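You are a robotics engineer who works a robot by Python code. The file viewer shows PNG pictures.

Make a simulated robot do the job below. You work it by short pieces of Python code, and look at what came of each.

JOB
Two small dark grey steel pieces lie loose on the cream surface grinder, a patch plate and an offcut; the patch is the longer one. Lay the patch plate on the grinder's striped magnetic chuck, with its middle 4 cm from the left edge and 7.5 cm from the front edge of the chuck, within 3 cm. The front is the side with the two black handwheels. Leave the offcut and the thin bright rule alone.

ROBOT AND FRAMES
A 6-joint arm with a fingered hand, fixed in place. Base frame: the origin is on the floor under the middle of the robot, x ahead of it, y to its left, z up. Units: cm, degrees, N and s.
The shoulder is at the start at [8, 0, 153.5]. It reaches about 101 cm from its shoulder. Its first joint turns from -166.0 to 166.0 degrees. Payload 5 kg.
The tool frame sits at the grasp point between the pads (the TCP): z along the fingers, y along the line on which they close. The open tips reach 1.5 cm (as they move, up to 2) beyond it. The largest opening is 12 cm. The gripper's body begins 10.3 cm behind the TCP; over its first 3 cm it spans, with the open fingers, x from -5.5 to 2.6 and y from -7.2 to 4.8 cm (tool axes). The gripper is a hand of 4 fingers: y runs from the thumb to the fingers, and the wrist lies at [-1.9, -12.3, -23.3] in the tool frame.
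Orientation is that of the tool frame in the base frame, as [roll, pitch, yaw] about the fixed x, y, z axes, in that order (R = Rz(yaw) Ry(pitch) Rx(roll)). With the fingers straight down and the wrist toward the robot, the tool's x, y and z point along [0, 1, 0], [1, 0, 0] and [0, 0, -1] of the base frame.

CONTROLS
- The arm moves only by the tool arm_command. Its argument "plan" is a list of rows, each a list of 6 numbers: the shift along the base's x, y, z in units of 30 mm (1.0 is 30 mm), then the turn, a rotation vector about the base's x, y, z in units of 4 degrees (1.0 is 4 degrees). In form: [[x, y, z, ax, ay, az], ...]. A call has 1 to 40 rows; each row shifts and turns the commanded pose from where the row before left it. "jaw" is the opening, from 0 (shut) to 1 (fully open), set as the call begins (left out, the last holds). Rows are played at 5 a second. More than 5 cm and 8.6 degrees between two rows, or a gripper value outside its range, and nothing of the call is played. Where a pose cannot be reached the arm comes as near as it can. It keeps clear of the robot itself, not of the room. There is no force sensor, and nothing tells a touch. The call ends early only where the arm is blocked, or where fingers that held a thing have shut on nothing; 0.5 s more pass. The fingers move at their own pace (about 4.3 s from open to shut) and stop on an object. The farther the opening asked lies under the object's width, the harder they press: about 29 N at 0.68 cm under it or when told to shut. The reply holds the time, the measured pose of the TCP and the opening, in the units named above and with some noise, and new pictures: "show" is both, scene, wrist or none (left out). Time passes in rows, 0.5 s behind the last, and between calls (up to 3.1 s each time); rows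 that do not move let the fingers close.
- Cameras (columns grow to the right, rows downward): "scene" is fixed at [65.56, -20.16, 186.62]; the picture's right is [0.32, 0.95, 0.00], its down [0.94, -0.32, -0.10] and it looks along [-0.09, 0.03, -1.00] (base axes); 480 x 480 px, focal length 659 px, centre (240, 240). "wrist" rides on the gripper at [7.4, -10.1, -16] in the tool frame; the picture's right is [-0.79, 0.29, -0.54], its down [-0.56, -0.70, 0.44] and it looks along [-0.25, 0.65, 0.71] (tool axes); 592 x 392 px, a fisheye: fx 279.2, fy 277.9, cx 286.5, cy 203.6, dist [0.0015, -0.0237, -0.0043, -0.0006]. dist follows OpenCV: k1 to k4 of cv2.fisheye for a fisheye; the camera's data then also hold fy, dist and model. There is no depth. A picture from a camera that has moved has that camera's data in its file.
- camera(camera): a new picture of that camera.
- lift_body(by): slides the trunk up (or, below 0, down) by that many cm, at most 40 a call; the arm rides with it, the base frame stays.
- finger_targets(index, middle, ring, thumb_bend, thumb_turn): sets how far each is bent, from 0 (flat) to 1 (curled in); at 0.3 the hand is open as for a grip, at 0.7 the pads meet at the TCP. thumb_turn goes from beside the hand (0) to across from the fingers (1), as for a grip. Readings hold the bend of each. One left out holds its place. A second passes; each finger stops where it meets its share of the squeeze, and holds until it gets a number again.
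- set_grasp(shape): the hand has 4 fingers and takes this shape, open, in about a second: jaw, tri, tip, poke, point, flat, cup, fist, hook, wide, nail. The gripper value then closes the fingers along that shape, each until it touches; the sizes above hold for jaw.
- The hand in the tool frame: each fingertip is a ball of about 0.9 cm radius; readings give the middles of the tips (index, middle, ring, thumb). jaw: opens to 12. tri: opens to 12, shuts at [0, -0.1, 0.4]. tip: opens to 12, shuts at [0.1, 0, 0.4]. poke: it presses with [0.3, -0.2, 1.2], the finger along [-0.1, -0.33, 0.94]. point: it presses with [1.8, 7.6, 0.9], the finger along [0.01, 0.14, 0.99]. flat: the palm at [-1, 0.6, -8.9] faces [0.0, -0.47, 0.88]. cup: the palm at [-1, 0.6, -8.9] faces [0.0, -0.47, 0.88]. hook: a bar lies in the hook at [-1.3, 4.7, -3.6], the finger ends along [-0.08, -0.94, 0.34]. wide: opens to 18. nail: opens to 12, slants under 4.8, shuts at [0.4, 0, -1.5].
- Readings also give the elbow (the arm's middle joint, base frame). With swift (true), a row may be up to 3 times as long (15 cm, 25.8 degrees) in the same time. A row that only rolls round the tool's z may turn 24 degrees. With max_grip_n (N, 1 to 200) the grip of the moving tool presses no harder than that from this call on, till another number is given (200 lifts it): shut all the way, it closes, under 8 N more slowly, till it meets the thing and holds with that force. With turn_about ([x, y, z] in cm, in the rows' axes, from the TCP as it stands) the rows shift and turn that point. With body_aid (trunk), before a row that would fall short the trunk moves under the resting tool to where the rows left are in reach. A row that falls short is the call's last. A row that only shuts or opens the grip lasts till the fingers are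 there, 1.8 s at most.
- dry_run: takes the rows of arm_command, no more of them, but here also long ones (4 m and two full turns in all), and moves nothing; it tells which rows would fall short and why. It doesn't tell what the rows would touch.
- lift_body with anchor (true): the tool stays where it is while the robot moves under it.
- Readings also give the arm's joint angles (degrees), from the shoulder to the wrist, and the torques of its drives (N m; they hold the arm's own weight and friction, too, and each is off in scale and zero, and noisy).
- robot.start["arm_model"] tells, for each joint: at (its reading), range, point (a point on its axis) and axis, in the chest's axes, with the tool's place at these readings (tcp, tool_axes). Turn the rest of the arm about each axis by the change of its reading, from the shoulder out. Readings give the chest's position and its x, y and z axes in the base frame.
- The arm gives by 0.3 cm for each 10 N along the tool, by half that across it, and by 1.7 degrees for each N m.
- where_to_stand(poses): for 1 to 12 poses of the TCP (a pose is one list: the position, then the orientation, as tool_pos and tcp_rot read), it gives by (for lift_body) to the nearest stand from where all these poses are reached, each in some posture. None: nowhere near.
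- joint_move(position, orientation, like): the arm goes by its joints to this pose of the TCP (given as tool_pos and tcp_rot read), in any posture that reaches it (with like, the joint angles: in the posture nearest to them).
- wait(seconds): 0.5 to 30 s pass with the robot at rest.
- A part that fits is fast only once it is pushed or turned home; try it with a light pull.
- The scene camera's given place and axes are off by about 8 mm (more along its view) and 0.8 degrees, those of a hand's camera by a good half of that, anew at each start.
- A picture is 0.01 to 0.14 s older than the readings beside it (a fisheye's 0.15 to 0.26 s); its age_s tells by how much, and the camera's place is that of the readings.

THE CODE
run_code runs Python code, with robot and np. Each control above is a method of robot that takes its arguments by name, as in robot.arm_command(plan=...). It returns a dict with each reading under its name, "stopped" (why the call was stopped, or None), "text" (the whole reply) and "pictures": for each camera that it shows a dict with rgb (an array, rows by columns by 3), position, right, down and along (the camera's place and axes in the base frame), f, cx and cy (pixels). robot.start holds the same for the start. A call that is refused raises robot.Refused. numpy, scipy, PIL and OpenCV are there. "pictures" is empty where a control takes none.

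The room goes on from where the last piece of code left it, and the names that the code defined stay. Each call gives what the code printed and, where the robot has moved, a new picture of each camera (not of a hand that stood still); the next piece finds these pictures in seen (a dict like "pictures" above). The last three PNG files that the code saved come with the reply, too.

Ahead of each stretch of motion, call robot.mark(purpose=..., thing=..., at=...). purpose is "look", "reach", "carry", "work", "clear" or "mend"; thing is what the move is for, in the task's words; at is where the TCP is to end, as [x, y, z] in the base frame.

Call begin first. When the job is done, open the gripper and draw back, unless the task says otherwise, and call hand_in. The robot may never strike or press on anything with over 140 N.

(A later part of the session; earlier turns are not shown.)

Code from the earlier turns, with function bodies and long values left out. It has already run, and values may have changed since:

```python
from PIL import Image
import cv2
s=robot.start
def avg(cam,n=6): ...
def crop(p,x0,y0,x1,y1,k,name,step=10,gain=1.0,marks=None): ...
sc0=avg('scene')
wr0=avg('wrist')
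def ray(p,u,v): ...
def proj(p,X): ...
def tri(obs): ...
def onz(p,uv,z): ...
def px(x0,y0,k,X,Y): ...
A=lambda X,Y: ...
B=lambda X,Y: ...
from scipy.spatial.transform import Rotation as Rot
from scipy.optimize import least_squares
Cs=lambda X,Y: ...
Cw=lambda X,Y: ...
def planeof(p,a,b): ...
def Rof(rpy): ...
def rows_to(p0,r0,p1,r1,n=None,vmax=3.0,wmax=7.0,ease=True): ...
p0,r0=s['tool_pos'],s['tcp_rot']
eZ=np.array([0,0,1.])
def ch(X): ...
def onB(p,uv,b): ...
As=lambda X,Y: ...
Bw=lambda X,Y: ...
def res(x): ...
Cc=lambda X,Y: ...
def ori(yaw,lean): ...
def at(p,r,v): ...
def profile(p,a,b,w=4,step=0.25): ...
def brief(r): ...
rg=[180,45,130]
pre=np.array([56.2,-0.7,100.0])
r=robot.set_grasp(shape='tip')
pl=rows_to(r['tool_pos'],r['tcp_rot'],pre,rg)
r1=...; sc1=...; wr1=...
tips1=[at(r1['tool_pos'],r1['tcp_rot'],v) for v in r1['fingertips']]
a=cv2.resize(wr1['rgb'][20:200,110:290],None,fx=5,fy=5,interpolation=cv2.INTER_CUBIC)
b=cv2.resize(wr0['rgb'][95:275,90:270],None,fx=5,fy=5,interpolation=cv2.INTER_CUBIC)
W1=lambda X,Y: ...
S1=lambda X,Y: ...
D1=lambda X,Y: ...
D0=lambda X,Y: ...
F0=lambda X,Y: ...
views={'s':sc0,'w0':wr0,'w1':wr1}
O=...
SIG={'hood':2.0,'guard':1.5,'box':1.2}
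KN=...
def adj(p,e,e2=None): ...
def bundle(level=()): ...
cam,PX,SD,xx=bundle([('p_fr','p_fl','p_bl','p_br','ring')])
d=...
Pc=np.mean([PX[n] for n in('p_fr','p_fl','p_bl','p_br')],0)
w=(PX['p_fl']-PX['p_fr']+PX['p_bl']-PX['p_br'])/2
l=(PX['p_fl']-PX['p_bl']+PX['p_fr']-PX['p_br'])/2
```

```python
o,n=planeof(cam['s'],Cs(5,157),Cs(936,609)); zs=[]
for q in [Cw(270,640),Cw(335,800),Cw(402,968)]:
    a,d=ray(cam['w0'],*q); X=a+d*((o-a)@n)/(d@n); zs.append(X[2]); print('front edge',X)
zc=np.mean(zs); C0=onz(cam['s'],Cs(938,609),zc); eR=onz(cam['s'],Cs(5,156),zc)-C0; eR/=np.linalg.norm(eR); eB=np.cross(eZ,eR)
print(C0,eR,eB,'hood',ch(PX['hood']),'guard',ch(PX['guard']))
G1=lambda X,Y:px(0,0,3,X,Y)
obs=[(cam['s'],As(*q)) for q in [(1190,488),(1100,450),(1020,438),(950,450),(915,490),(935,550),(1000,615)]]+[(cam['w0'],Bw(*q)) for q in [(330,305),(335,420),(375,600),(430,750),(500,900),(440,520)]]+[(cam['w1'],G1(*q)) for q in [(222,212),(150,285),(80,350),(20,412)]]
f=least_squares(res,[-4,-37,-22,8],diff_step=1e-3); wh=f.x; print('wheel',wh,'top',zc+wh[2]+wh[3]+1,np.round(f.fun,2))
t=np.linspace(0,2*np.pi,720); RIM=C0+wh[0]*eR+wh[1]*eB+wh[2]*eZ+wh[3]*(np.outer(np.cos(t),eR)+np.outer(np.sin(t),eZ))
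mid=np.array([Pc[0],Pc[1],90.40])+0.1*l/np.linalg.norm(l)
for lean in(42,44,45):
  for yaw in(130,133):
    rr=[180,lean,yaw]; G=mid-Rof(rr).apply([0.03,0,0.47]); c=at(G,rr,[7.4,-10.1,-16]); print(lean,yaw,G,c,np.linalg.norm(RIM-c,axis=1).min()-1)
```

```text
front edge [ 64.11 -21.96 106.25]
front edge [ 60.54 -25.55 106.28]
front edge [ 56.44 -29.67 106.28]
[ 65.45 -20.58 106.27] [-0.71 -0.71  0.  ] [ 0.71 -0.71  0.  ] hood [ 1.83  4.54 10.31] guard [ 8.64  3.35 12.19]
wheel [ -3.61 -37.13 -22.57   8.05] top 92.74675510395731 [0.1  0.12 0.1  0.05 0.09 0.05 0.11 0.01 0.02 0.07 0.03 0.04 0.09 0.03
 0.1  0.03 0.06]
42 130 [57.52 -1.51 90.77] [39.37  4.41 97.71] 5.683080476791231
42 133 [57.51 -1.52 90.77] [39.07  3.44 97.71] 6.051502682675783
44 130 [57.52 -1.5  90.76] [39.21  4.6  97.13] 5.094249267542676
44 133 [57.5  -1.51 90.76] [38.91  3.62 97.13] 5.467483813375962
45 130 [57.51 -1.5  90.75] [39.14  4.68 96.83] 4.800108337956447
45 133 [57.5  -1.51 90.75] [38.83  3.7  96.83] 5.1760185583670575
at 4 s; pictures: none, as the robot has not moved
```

```python
rg=[180,45,130]; G=mid-Rof(rg).apply([0.03,0,0.47])
robot.mark(purpose='reach',thing='patch plate',at=list(map(float,G)))
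r2=robot.arm_command(plan=rows_to(r1['tool_pos'],r1['tcp_rot'],G,rg,n=9),jaw=5.6/12); brief(r2)
sc2=avg('scene'); wr2=avg('wrist')
tips2=[at(r2['tool_pos'],r2['tcp_rot'],v) for v in r2['fingertips']]; print(np.array(tips2))
cw=adj(wr2,xx[6:12]); corners=[PX[n] for n in('p_fr','p_fl','p_bl','p_br')]
crop(sc2,290,150,420,280,8,'a.png',gain=1.3,marks=[proj(cam['s'],X) for X in tips2+corners]); crop(wr2,210,190,370,350,7,'b.png',gain=1.8,marks=[proj(cw,X) for X in tips2+corners])
```

```text
stopped None
time_s 6.1
tool_pos [57.33, -1.57, 90.86]
tcp_rot [-179.8, 44.9, 130.2]
gripper_width 5.57
bend [0.51, 0.93, 0.95, 0.52, 1.0]
fingertips [[0.03, 3.67, 0.49], [-1.18, -0.41, -5.5], [-3.34, -0.8, -6.44], [-0.08, -3.75, 0.36]]
joint angles [-4.1, -10.6, 0.0, 100.0, -10.5, -34.5, -46.2]
joint torques [-0.94, 9.1, 0.6, 11.28, 0.02, 1.69, -0.07]
elbow [4.41, -0.3, 112.58]
chest position [0.07, 0.04, 153.58]
[[60.35  0.54 90.48]
 [55.06  0.51 95.59]
 [55.33 -0.41 97.78]
 [54.66 -4.22 90.67]]
at 6 s; pictures: scene, wrist, a.png, b.png
```

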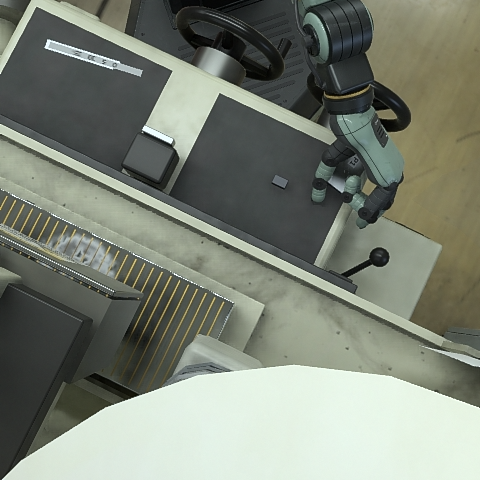

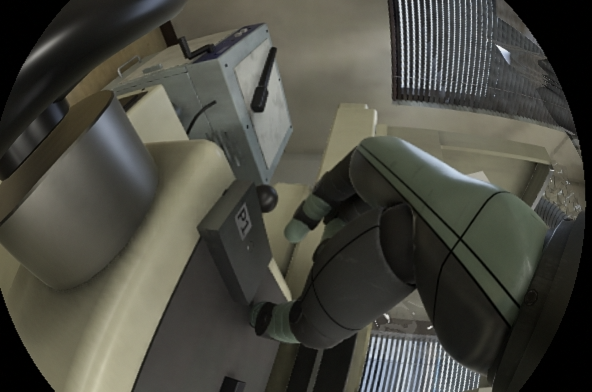

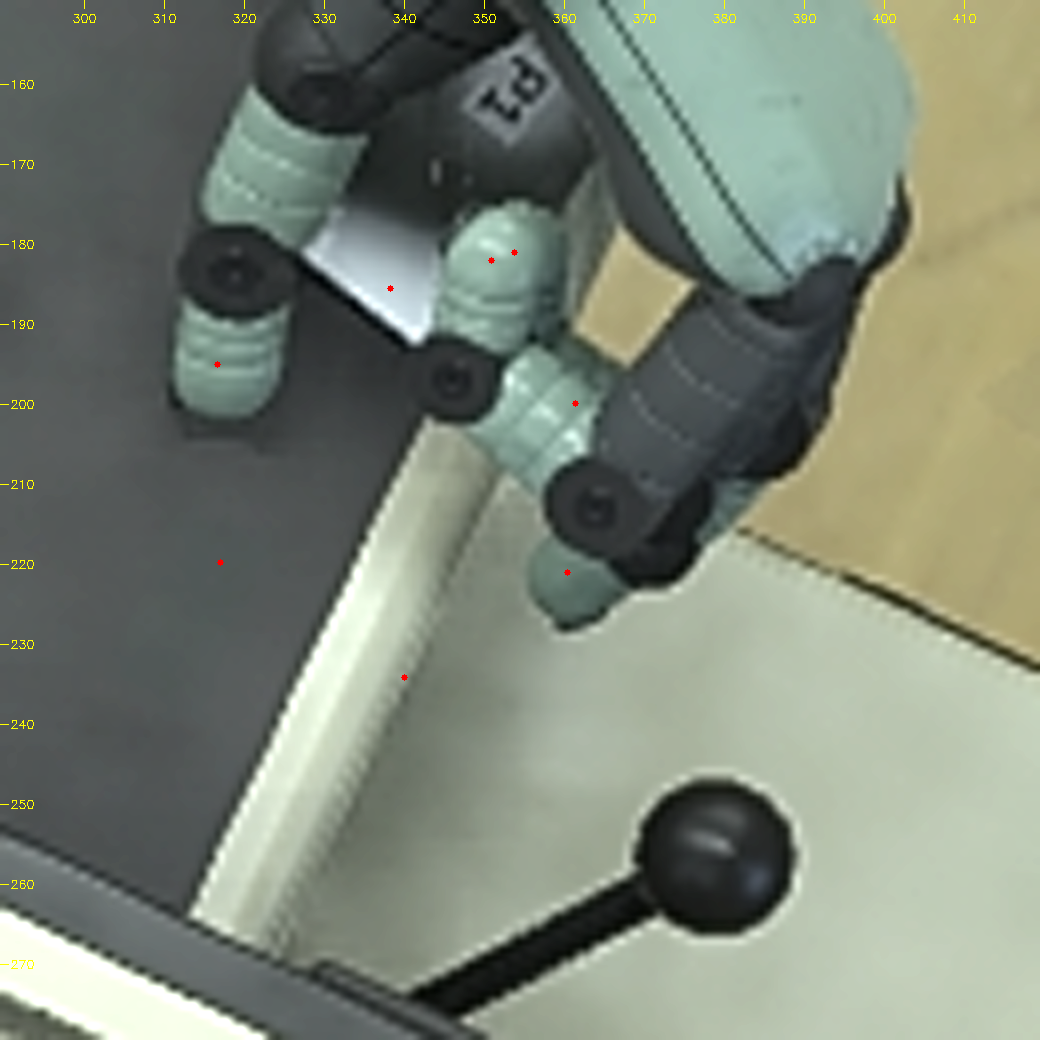

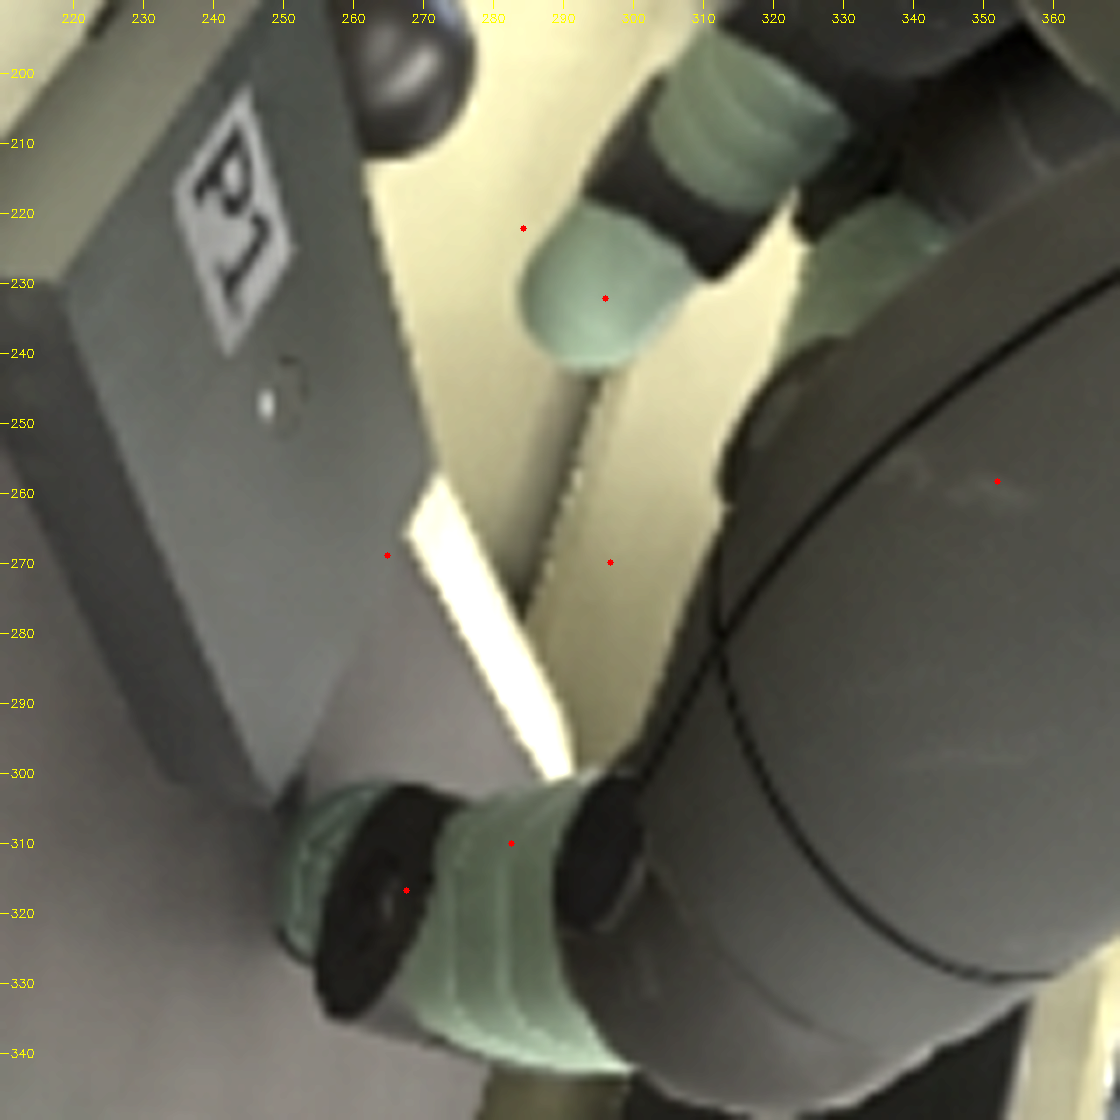

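```python
sc2b=avg('scene'); wr2b=avg('wrist')
print(np.abs(wr2b['rgb'][170:320,190:280].astype(int)-wr2['rgb'][170:320,190:280]).mean())
crop(wr2b,150,130,330,392,5,'a.png',gain=1.8)
crop(sc2b,160,0,460,300,4,'b.png',gain=1.4,step=20)
crop(wr2b,0,0,592,392,3,'c.png',gain=1.4,step=20)
```

```text
5.441012345679012
at 6 s; pictures: a.png, b.png, c.png
```

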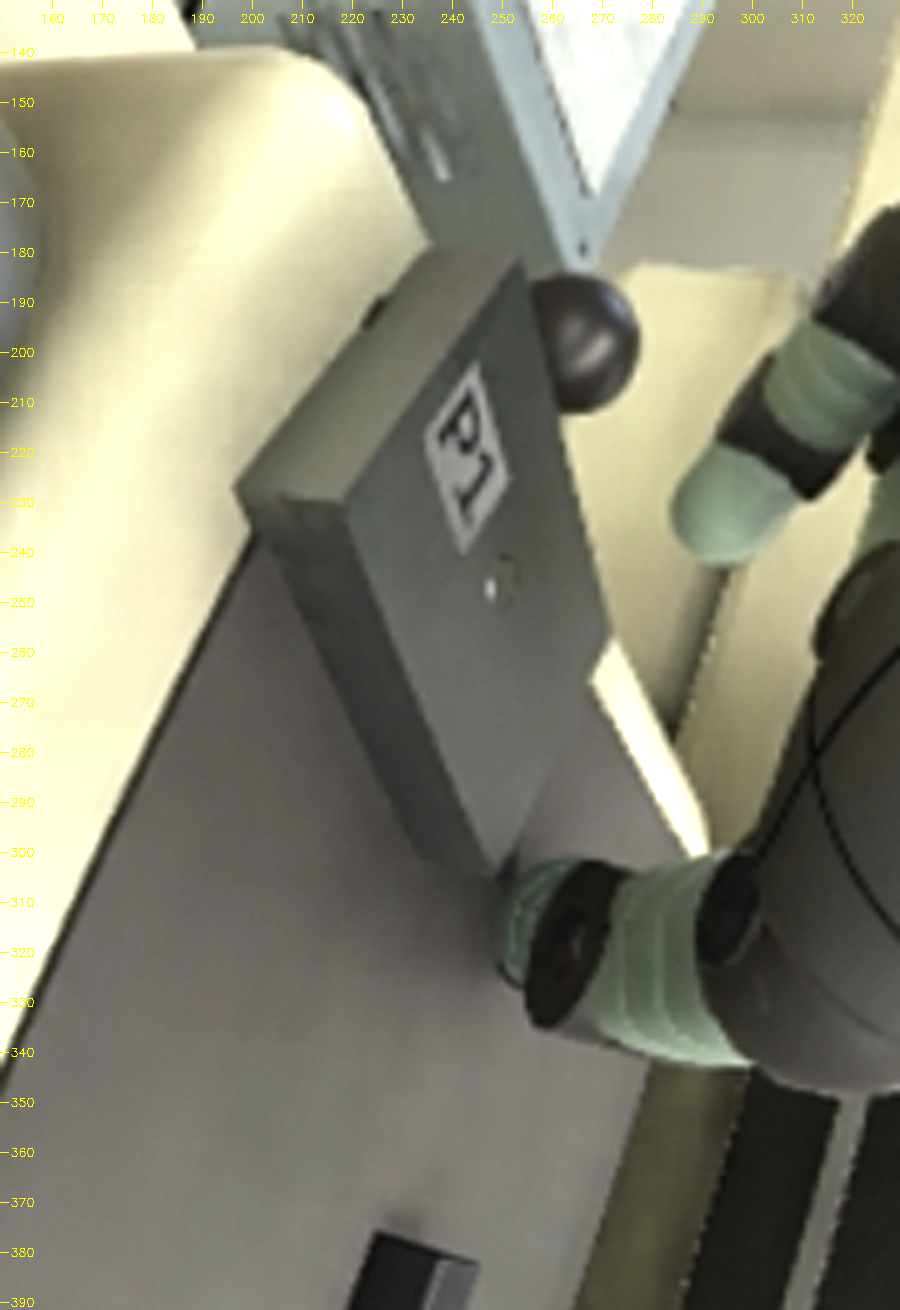

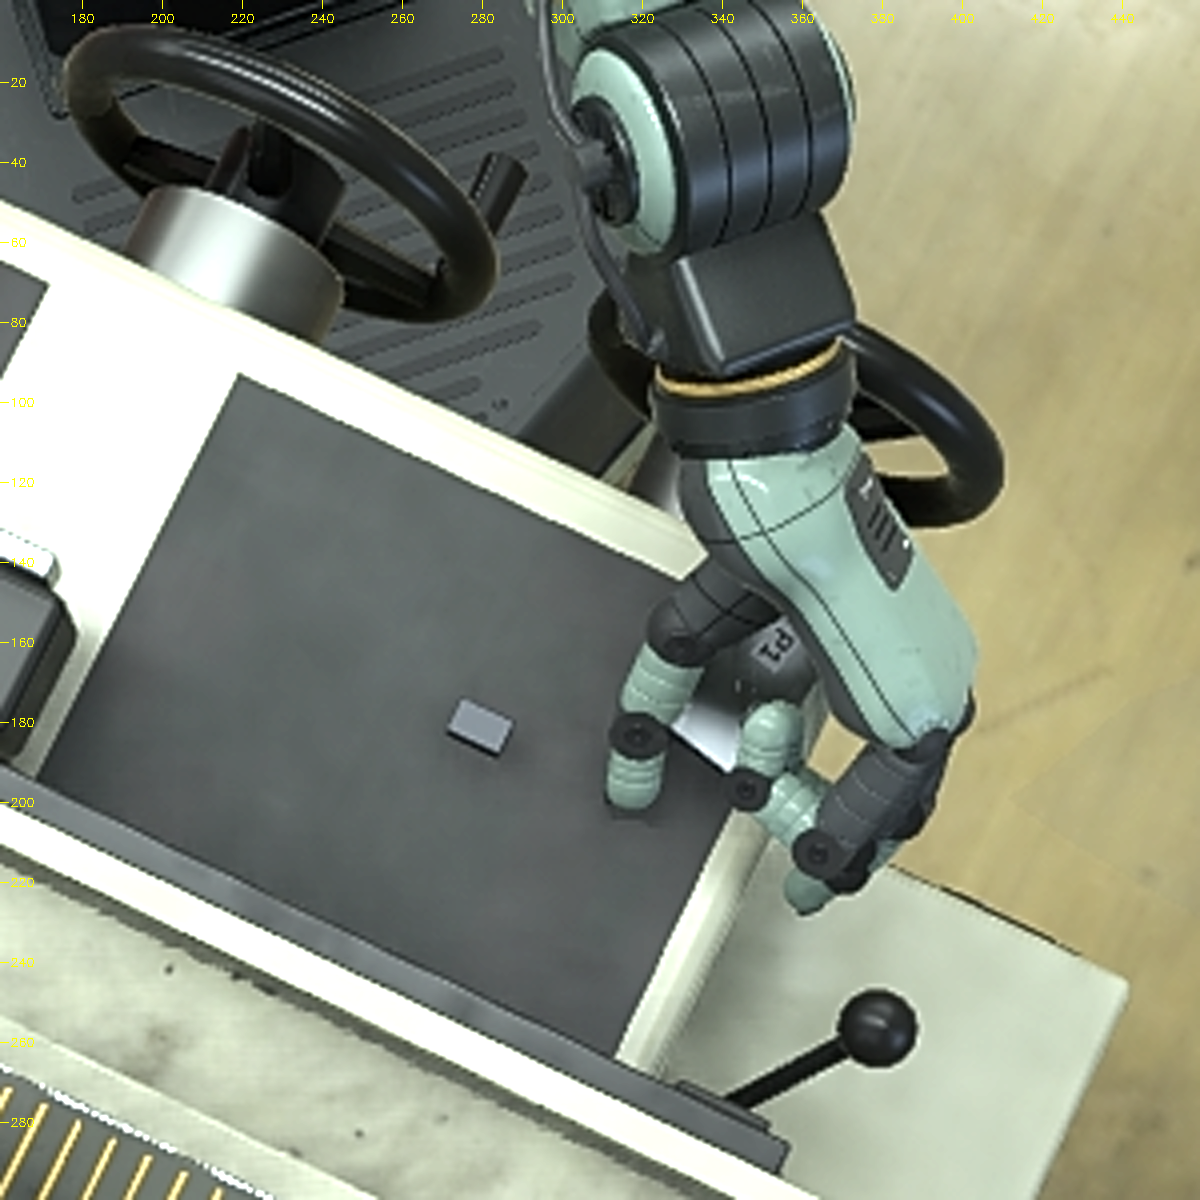

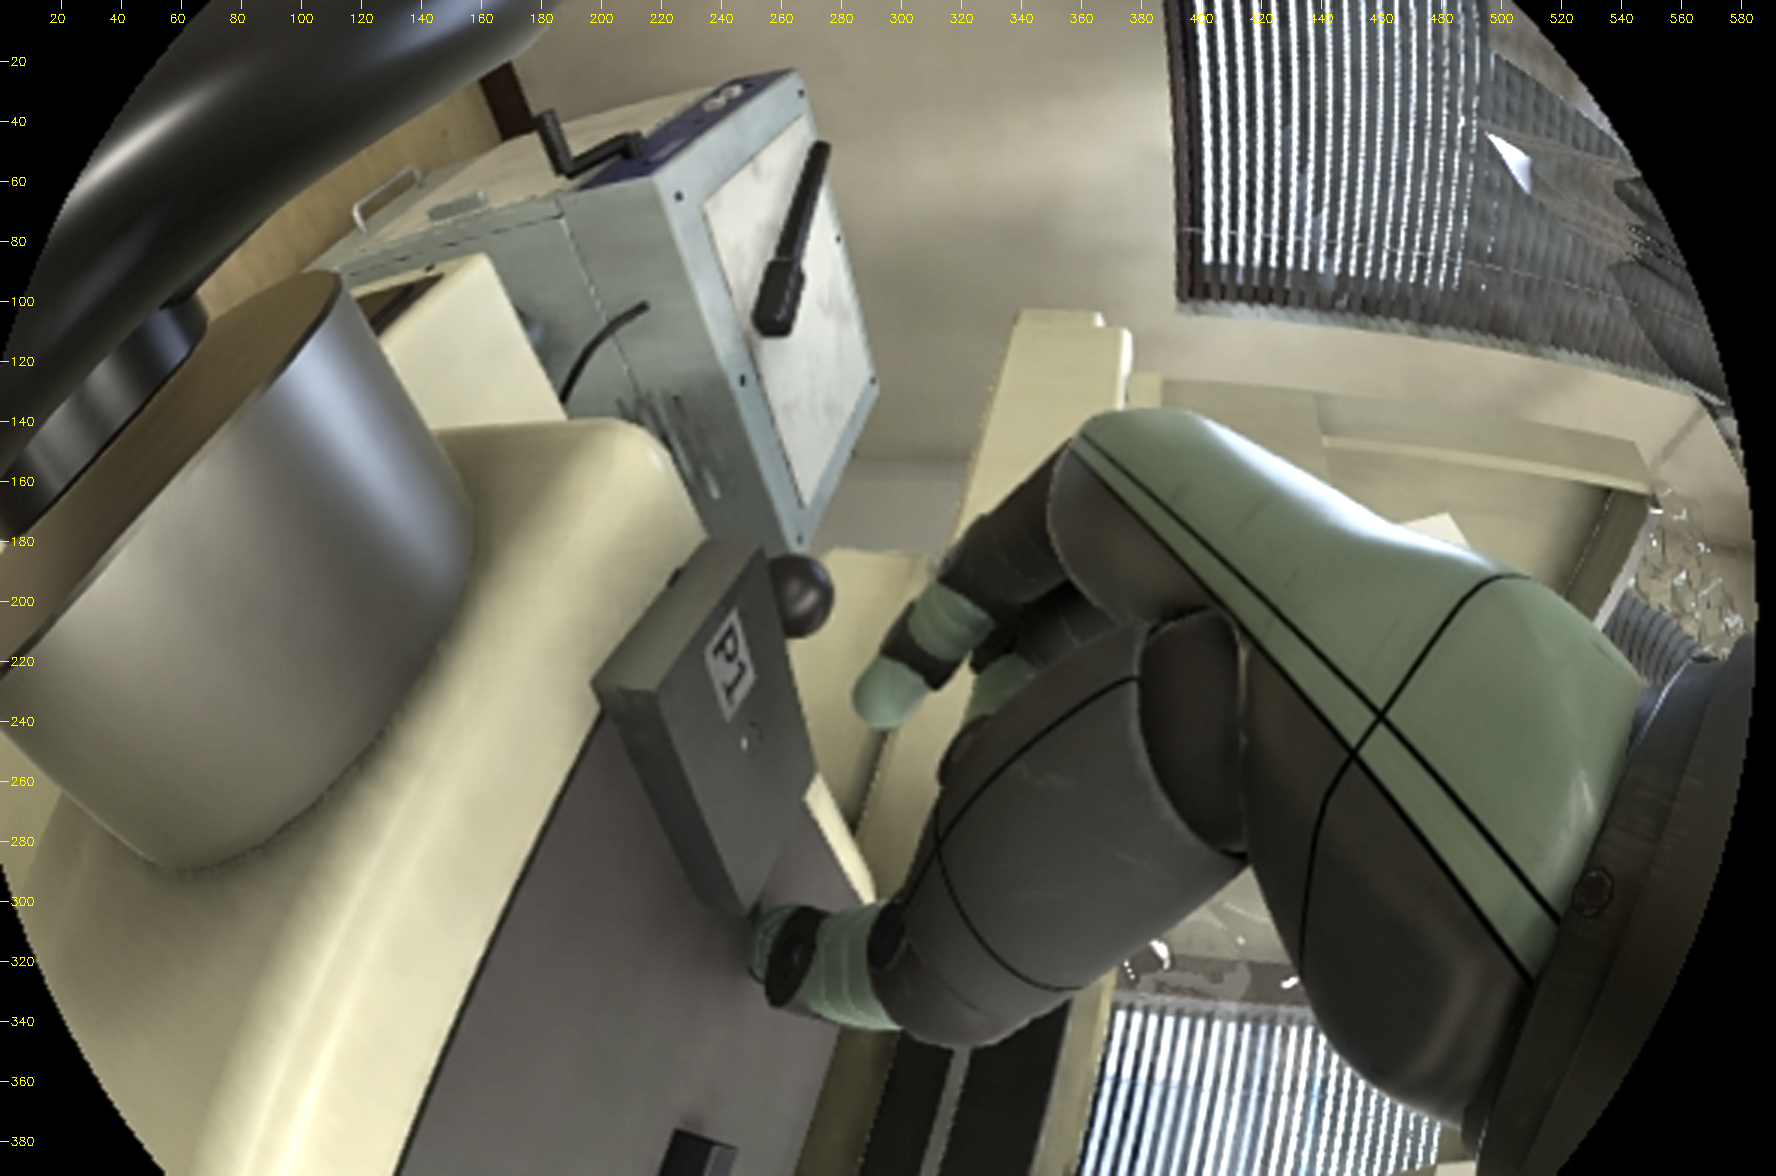

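```python
W2=lambda X,Y:px(150,130,5,X,Y); S2=lambda X,Y:px(290,150,8,X,Y); V2=lambda X,Y:px(210,190,7,X,Y)
views['w2']=wr2b
O['d1']['w2']=G1(679,196);O['d2']['w2']=G1(742,381);O['d3']['w2']=G1(801,93);O['d4']['w2']=G1(838,239);O['knob']['w2']=W2(572,343);O['box']['w2']=G1(486,252)
KN+=[('w2',V2(597,297),tips2[0],1.0),('s',S2(222,368),tips2[3],0.8),('s',S2(572,578),tips2[0],0.8)]
cam,PX,SD,xx=bundle([('p_fr','p_fl','p_bl','p_br','ring')]); print(PX['ring'])
# plate frame: a to the front, b to the left, top at 0
def fitplate(ob,x0,free_tilt=False):
    def P(x,m): return x[:3]+Rof([x[4],x[5],x[3]]).apply([m[0],-m[1],m[2]])
    def rs(x): return np.r_[np.concatenate([proj(c,P(x,m))-uv for c,uv,m in ob]),x[4:]*(0.01 if free_tilt else 20)]
    f=least_squares(rs,x0); print(f.x,np.round(f.fun,1)); return f.x
ob=[(cam['w2'],W2(343,502),(3,-2,0)),(cam['w2'],W2(521,258),(3,2,0)),(cam['w2'],W2(611,636),(-3,2,0)),(cam['w2'],W2(495,880),(-3,-2,0)),(cam['w2'],W2(232,488),(3,-2,-1)),(cam['w2'],W2(430,246),(3,2,-1)),(cam['w2'],W2(420,858),(-3,-2,-1)),(cam['w2'],W2(503,582),(0,0,0)),(cam['s'],S2(453,172),(0,0,0))]
xp=fitplate(ob,[53,2,90.5,125,0,0],True); xp=fitplate(ob,[53,2,90.5,125,0,0])
a_,b_=onz(cam['s'],S2(303,250),90.5),onz(cam['s'],S2(415,338),90.5); print('back edge',a_,b_,np.degrees(np.arctan2(*(b_-a_)[1::-1])))
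rg=[180,45,xp[3]+1.2]; mid=np.array([xp[0],xp[1],90.45]); G=mid-Rof(rg).apply([0.0,0,0.45]); print(G,rg)
for k in np.linspace(0,1,6):
    p=np.array(r2['tool_pos'])*(1-k)+G*k; rr=[180,45,130.2*(1-k)+k*rg[2]]
    c=at(p,rr,[7.4,-10.1,-16]); Ri=Rof([0,0,xp[3]]).inv()
    print(round(k,1),round(np.linalg.norm(RIM-c,axis=1).min()-1,2),ch(c),'index',Ri.apply(at(p,rr,r2['fingertips'][0])-xp[:3]),'thumb',Ri.apply(at(p,rr,r2['fingertips'][3])-xp[:3]))
# handle of the left wheel
o,d=ray(cam['w0'],*Bw(305,590))
for z in (76,77,78,90,91,92): X=ch(o+d*(z-o[2])/d[2]); print(z,X,np.hypot(X[0]-wh[0],X[2]-wh[2]),ch(onz(cam['w0'],Bw(198,603),z)))
```

```text
cost 20.52492154718865 72 scene [ 0.36  0.22  0.43 -0.13 -0.05  0.21] wrist [ 0.25 -0.44  0.38  0.07 -0.24 -0.08]
[57.71 -1.84 90.5 ]
[ 52.59   1.08  90.35 122.7    0.39  -0.06] [-1.6  0.1 -0.9 -1.2  0.  -0.4 -0.2 -0.   2.3  0.1  0.9  0.4 -0.2  0.6
 -0.3  0.2 -0.4 -0.1  0.  -0. ]
[ 52.6    1.08  90.35 122.74   0.    -0.  ] [-1.9  0.2 -0.8 -1.1  0.3 -0.3 -0.3 -0.1  2.1  0.1  1.1  0.4 -0.2  0.5
 -0.3  0.3 -0.4 -0.   0.  -0. ]
back edge [53.1  -2.01 90.5 ] [55.31 -0.62 90.5 ] 32.08220877456092
[52.42  1.34 90.77] [180, 45, np.float64(123.9395218192987)]
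0.0 4.97 [  0.89 -36.52  -9.33] index [-4.63 -6.23  0.14] thumb [-5.58  1.13  0.31]
0.2 4.93 [  0.79 -37.81  -9.35] index [-3.69 -5.72  0.12] thumb [-4.48  1.66  0.29]
0.4 5.16 [  0.69 -39.09  -9.37] index [-2.75 -5.21  0.11] thumb [-3.38  2.18  0.28]
0.6 5.63 [  0.58 -40.37  -9.38] index [-1.81 -4.7   0.09] thumb [-2.28  2.71  0.26]
0.8 6.29 [  0.46 -41.63  -9.4 ] index [-0.87 -4.18  0.07] thumb [-1.17  3.23  0.24]
1.0 7.09 [  0.35 -42.89  -9.42] index [ 0.07 -3.67  0.05] thumb [-0.07  3.75  0.22]
76 [ -6.2  -41.07 -30.27] 8.121268446482176 [ -6.24 -43.82 -30.27]
77 [ -6.23 -40.9  -29.27] 7.193776405948699 [ -6.28 -43.6  -29.27]
78 [ -6.27 -40.73 -28.27] 6.288767132225389 [ -6.32 -43.39 -28.27]
90 [ -6.72 -38.65 -16.27] 7.024356165256512 [ -6.75 -40.79 -16.27]
91 [ -6.75 -38.48 -15.27] 7.948306175152841 [ -6.79 -40.57 -15.27]
92 [ -6.79 -38.31 -14.27] 8.88888732278599 [ -6.83 -40.36 -14.27]
at 6 s; pictures: none, as the robot has not moved
```

```python
from scipy.special import comb
def bez(ctrl,n):
    c=np.array(ctrl,float); m=len(c)-1; u=np.linspace(0,1,400)
    Bm=np.array([comb(m,i)*u**i*(1-u)**(m-i) for i in range(m+1)]).T; Q=Bm@c
    L=np.r_[0,np.cumsum(np.linalg.norm(np.diff(Q,axis=0)*[1,1,1,.2,.2,.2],axis=1))]
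    t=np.linspace(0,1,n+1); s_=(3*t**2-2*t**3)*L[-1]
    return np.array([np.interp(s_,L,Q[:,j]) for j in range(6)]).T
def torows(Q):
    return [list(map(float,np.r_[(b[:3]-a[:3])/3,(Rof(b[3:])*Rof(a[3:]).inv()).as_rotvec(degrees=True)/4])) for a,b in zip(Q[:-1],Q[1:])]
def pose(r):
    q=np.r_[r['tool_pos'],r['tcp_rot']]; q[3]%=360; return q
q0=pose(r2); qG=np.r_[G[0],G[1],90.68,180,45,123.7]
fw=Rof([0,0,xp[3]]).apply([1,0,0])
q1=qG+np.r_[-5.6*fw+[0,0,0.7],0,0,0]; q2=qG+np.r_[-4.5*fw+[0,0,0.7],0,0,0]
Q=bez([q0,q1,q2,qG],9)
for q in Q:
    th=Ri.apply(at(q[:3],q[3:],r2['fingertips'][3])-xp[:3]); ix=Ri.apply(at(q[:3],q[3:],r2['fingertips'][0])-xp[:3])
    dd=lambda v:np.linalg.norm(np.maximum(np.r_[abs(v[:2])-[3,2],v[2]],0))
    print(round(dd(th),2),round(dd(ix),2),round(np.linalg.norm(RIM-at(q[:3],q[3:],[7.4,-10.1,-16]),axis=1).min()-1,2),round(np.linalg.norm(at(q[:3],q[3:],r2['fingertips'][3])-PX['off']),2))
    assert dd(th)>1.4 and dd(ix)>1.3
robot.mark(purpose='reach',thing='patch plate',at=list(map(float,qG[:3])))
r3=robot.arm_command(plan=torows(Q)); brief(r3)
sc3=avg('scene'); wr3=avg('wrist')
tips3=[at(r3['tool_pos'],r3['tcp_rot'],v) for v in r3['fingertips']]; print(Ri.apply(np.array(tips3)-xp[:3]))
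def pcorners(x): return [x[:3]+Rof([x[4],x[5],x[3]]).apply([a,b,c]) for a in(3,-3) for b in(2,-2) for c in (0,-1)]
cw=adj(wr3,xx[6:12])
crop(sc3,290,110,420,240,8,'a.png',gain=1.3,marks=[proj(cam['s'],X) for X in tips3+pcorners(xp)]); crop(wr3,220,190,380,360,7,'b.png',gain=1.8,marks=[proj(cw,X) for X in tips3+pcorners(xp)])
```

```text
2.59 4.54 5.0 5.81
2.6 4.37 5.05 5.6
2.59 3.91 5.18 5.03
2.51 3.22 5.37 4.34
2.11 2.29 5.54 4.33
1.79 1.77 5.78 5.1
1.79 1.7 6.15 6.04
1.77 1.67 6.56 6.89
1.76 1.67 6.9 7.5
1.76 1.67 7.04 7.73
stopped None
time_s 8.6
tool_pos [52.6, 1.51, 90.62]
tcp_rot [179.7, 45.3, 123.3]
gripper_width 5.57
bend [0.51, 0.93, 0.95, 0.52, 1.0]
fingertips [[0.03, 3.67, 0.49], [-1.18, -0.41, -5.5], [-3.34, -0.8, -6.44], [-0.11, -3.8, 0.38]]
joint angles [-15.8, -15.3, 0.0, 103.6, -33.7, -40.2, -17.1]
joint torques [-0.85, 6.31, 0.44, 10.37, -0.44, 1.18, 0.0]
elbow [1.21, -1.84, 113.16]
chest position [0.06, 0.04, 153.58]
[[ 0.09 -3.91 -0.08]
 [ 3.44  0.23  4.98]
 [ 2.58  0.62  7.17]
 [-0.03  3.56  0.07]]
at 9 s; pictures: scene, wrist, a.png, b.png
```

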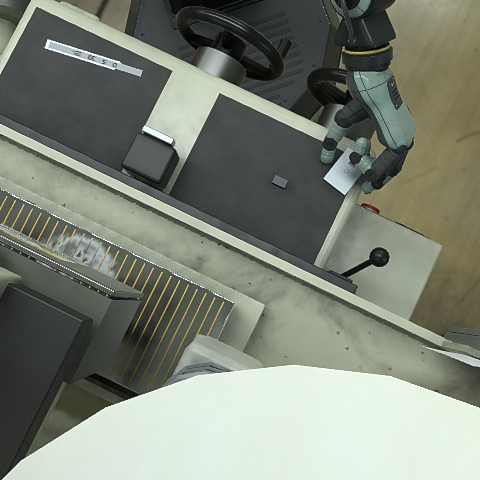

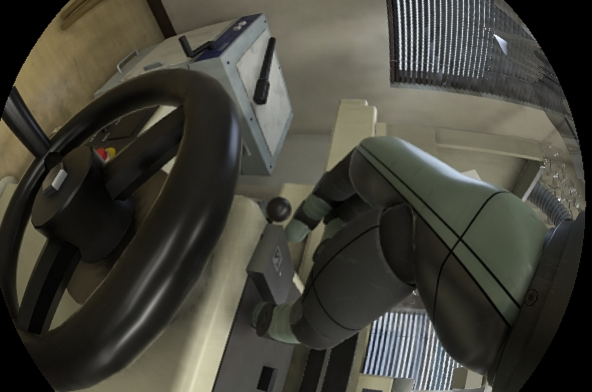

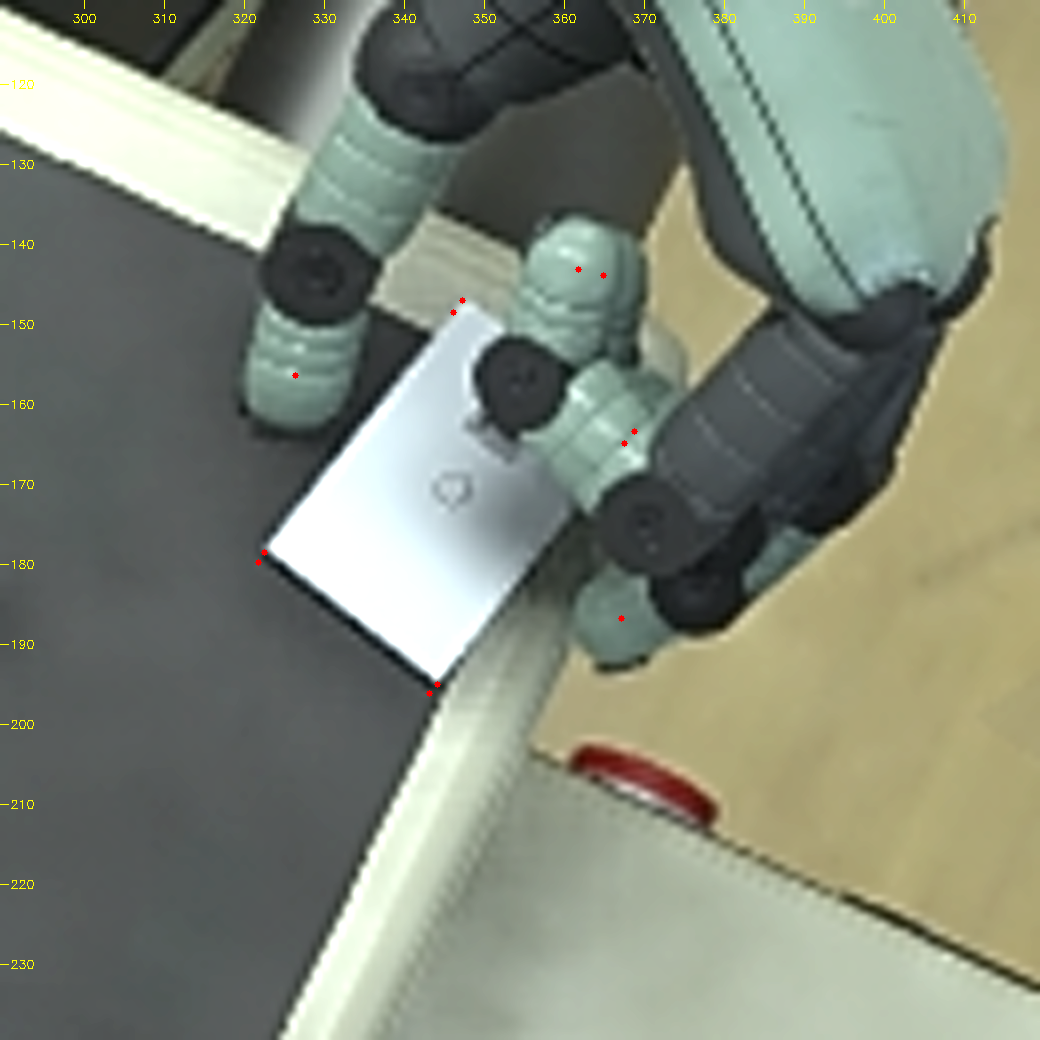

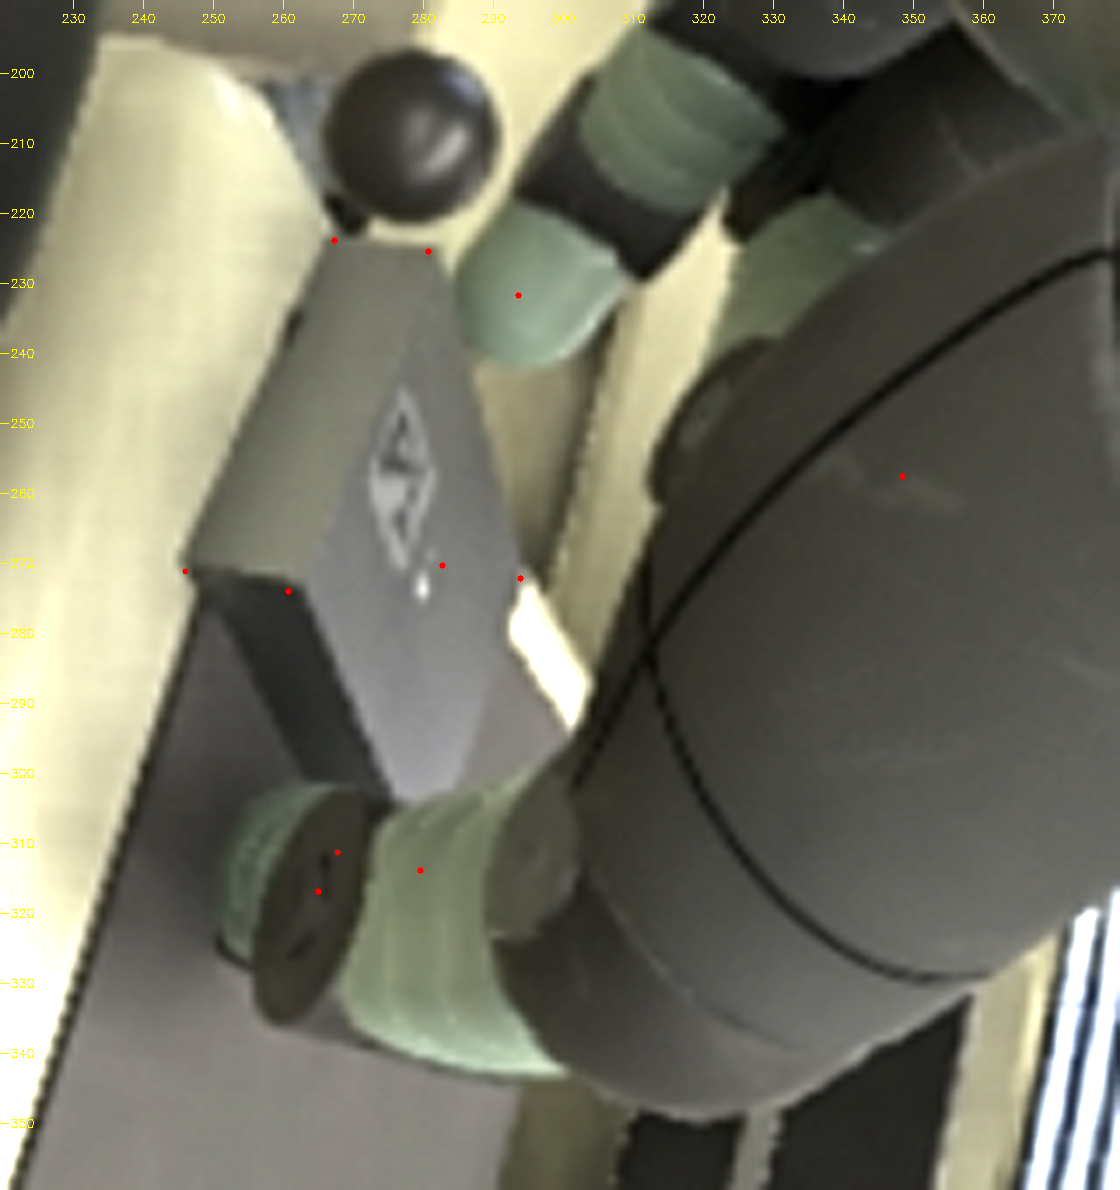

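```python
r4=robot.arm_command(plan=[[0,0,0,0,0,0]],jaw=0,max_grip_n=15); brief(r4)
sc4=avg('scene',4); wr4=avg('wrist',4)
tips4=[at(r4['tool_pos'],r4['tcp_rot'],v) for v in r4['fingertips']]; print(Ri.apply(np.array(tips4)-xp[:3]))
cw=adj(wr4,xx[6:12])
crop(sc4,290,110,420,240,7,'a.png',gain=1.3,marks=[proj(cam['s'],X) for X in tips4+pcorners(xp)]); crop(wr4,220,190,380,360,6,'b.png',gain=1.8,marks=[proj(cw,X) for X in tips4+pcorners(xp)])
```

```text
stopped None
time_s 10.5
tool_pos [52.58, 1.49, 90.64]
tcp_rot [179.5, 45.3, 123.1]
gripper_width 3.66
bend [0.58, 0.97, 0.99, 0.57, 1.0]
fingertips [[0.05, 2.55, 0.6], [-1.19, -0.53, -6.24], [-3.29, -0.74, -7.16], [-0.03, -2.96, 0.33]]
joint angles [-15.8, -15.4, 0.0, 103.7, -33.7, -40.2, -17.0]
joint torques [-0.46, 6.09, 0.15, 10.75, -0.36, 1.45, -0.03]
elbow [1.28, -1.9, 113.37]
chest position [0.06, 0.04, 153.58]
[[-0.   -2.76 -0.15]
 [ 3.95  0.4   5.52]
 [ 3.12  0.61  7.66]
 [ 0.07  2.75  0.06]]
at 10 s; pictures: scene, wrist, a.png, b.png
```

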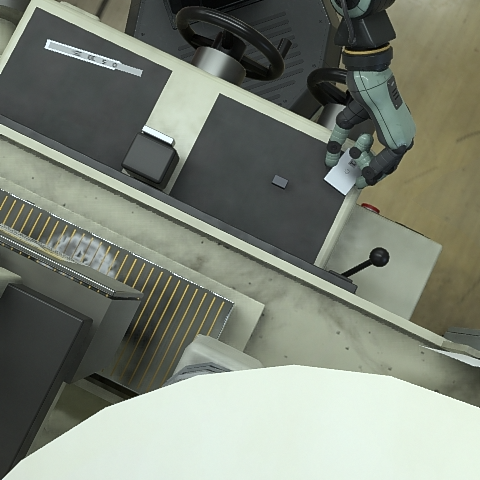

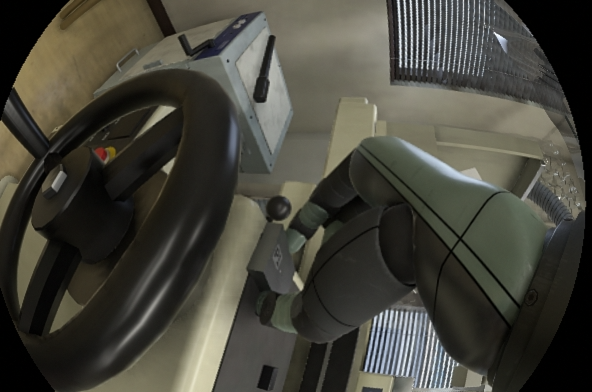

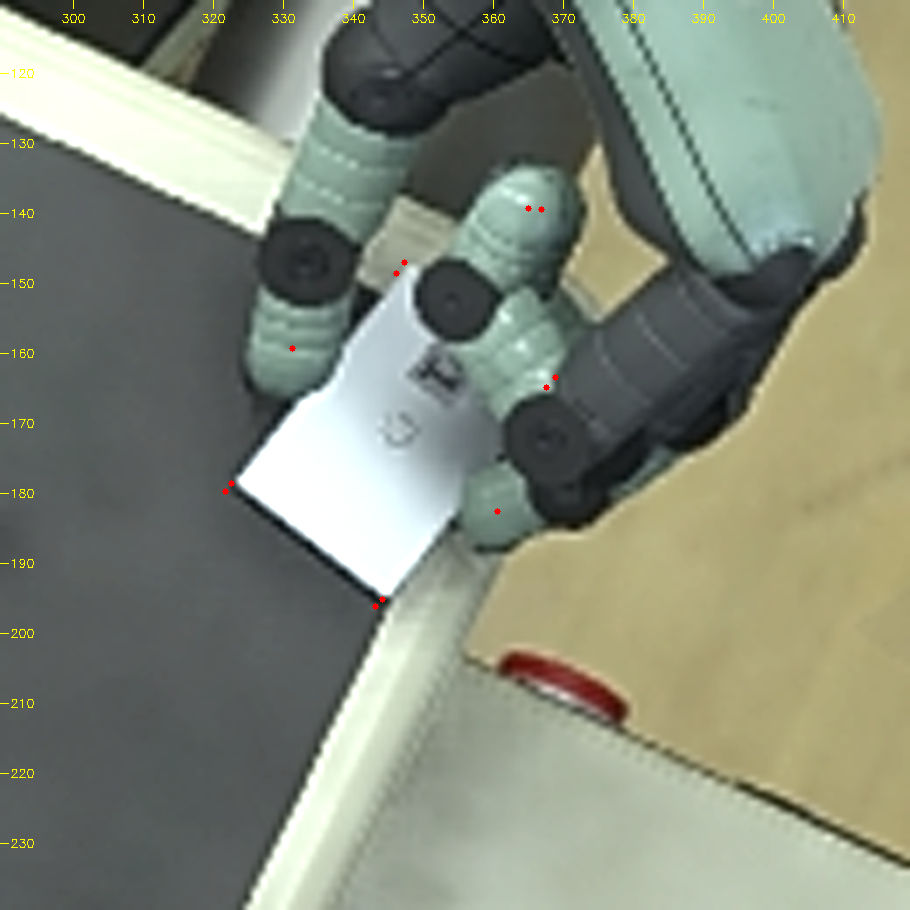

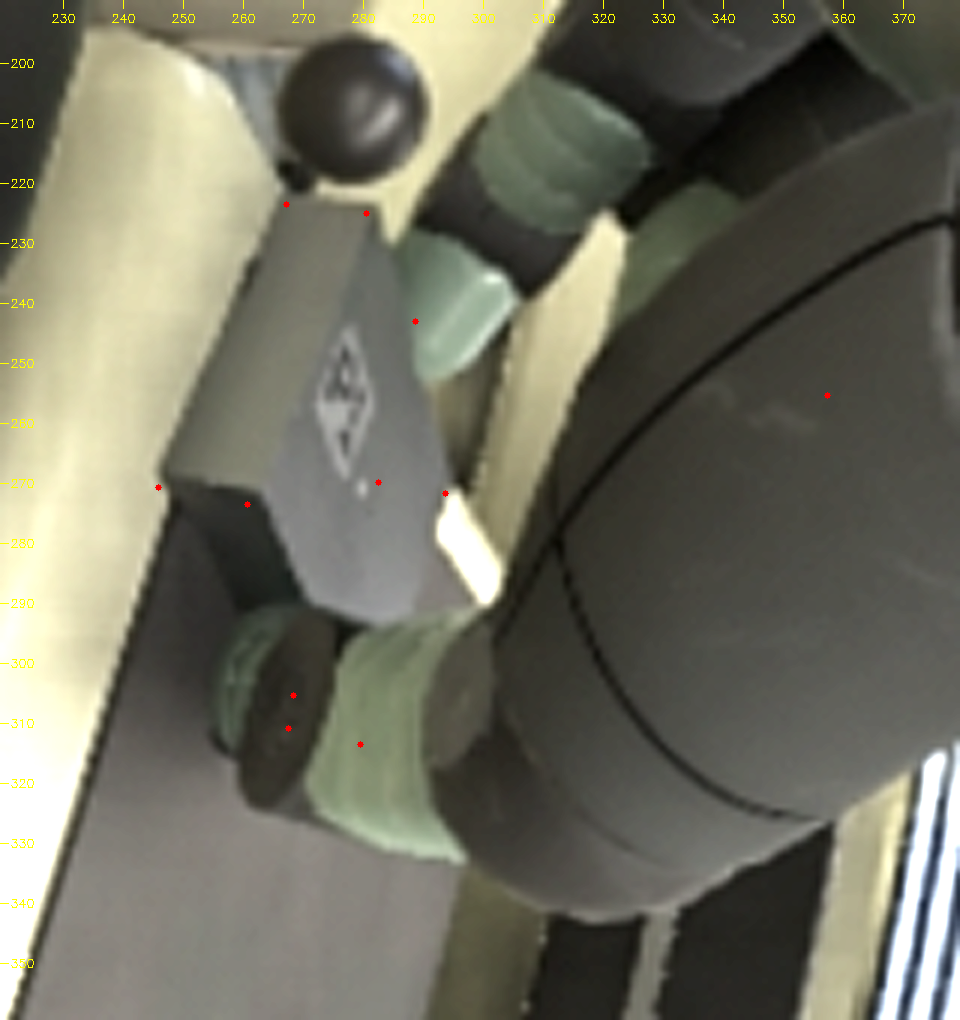

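```python
T=C0+4.3*eR+6.5*eB+1.25*eZ
robot.mark(purpose='carry',thing='patch plate',at=list(map(float,T)))
q0=pose(r4); Q=bez([q0,q0+[0,0,2,0,0,0],q0+[0,-0.3,3.2,0,0,0]],6)
r5=robot.arm_command(plan=torows(Q)); brief(r5)
sc5=avg('scene',4); wr5=avg('wrist',4)
crop(sc5,290,110,420,240,7,'a.png',gain=1.3); crop(wr5,220,190,380,360,6,'b.png',gain=1.8,marks=[proj(cw,X) for X in tips4+pcorners(xp)])
```

```text
stopped None
time_s 12.1
tool_pos [52.57, 1.22, 93.78]
tcp_rot [179.7, 45.2, 123.4]
gripper_width 3.43
bend [0.59, 1.0, 1.0, 0.58, 1.0]
fingertips [[0.05, 2.55, 0.6], [-1.06, -0.29, -7.05], [-3.31, -0.54, -7.8], [0.04, -2.86, 0.37]]
joint angles [-15.1, -15.9, 0.0, 109.4, -29.9, -44.2, -22.0]
joint torques [-0.58, 6.65, 0.38, 12.46, -0.88, 1.67, -0.06]
elbow [0.96, -1.91, 113.27]
chest position [0.1, 0.04, 153.58]
at 12 s; pictures: scene, wrist, a.png, b.png
```

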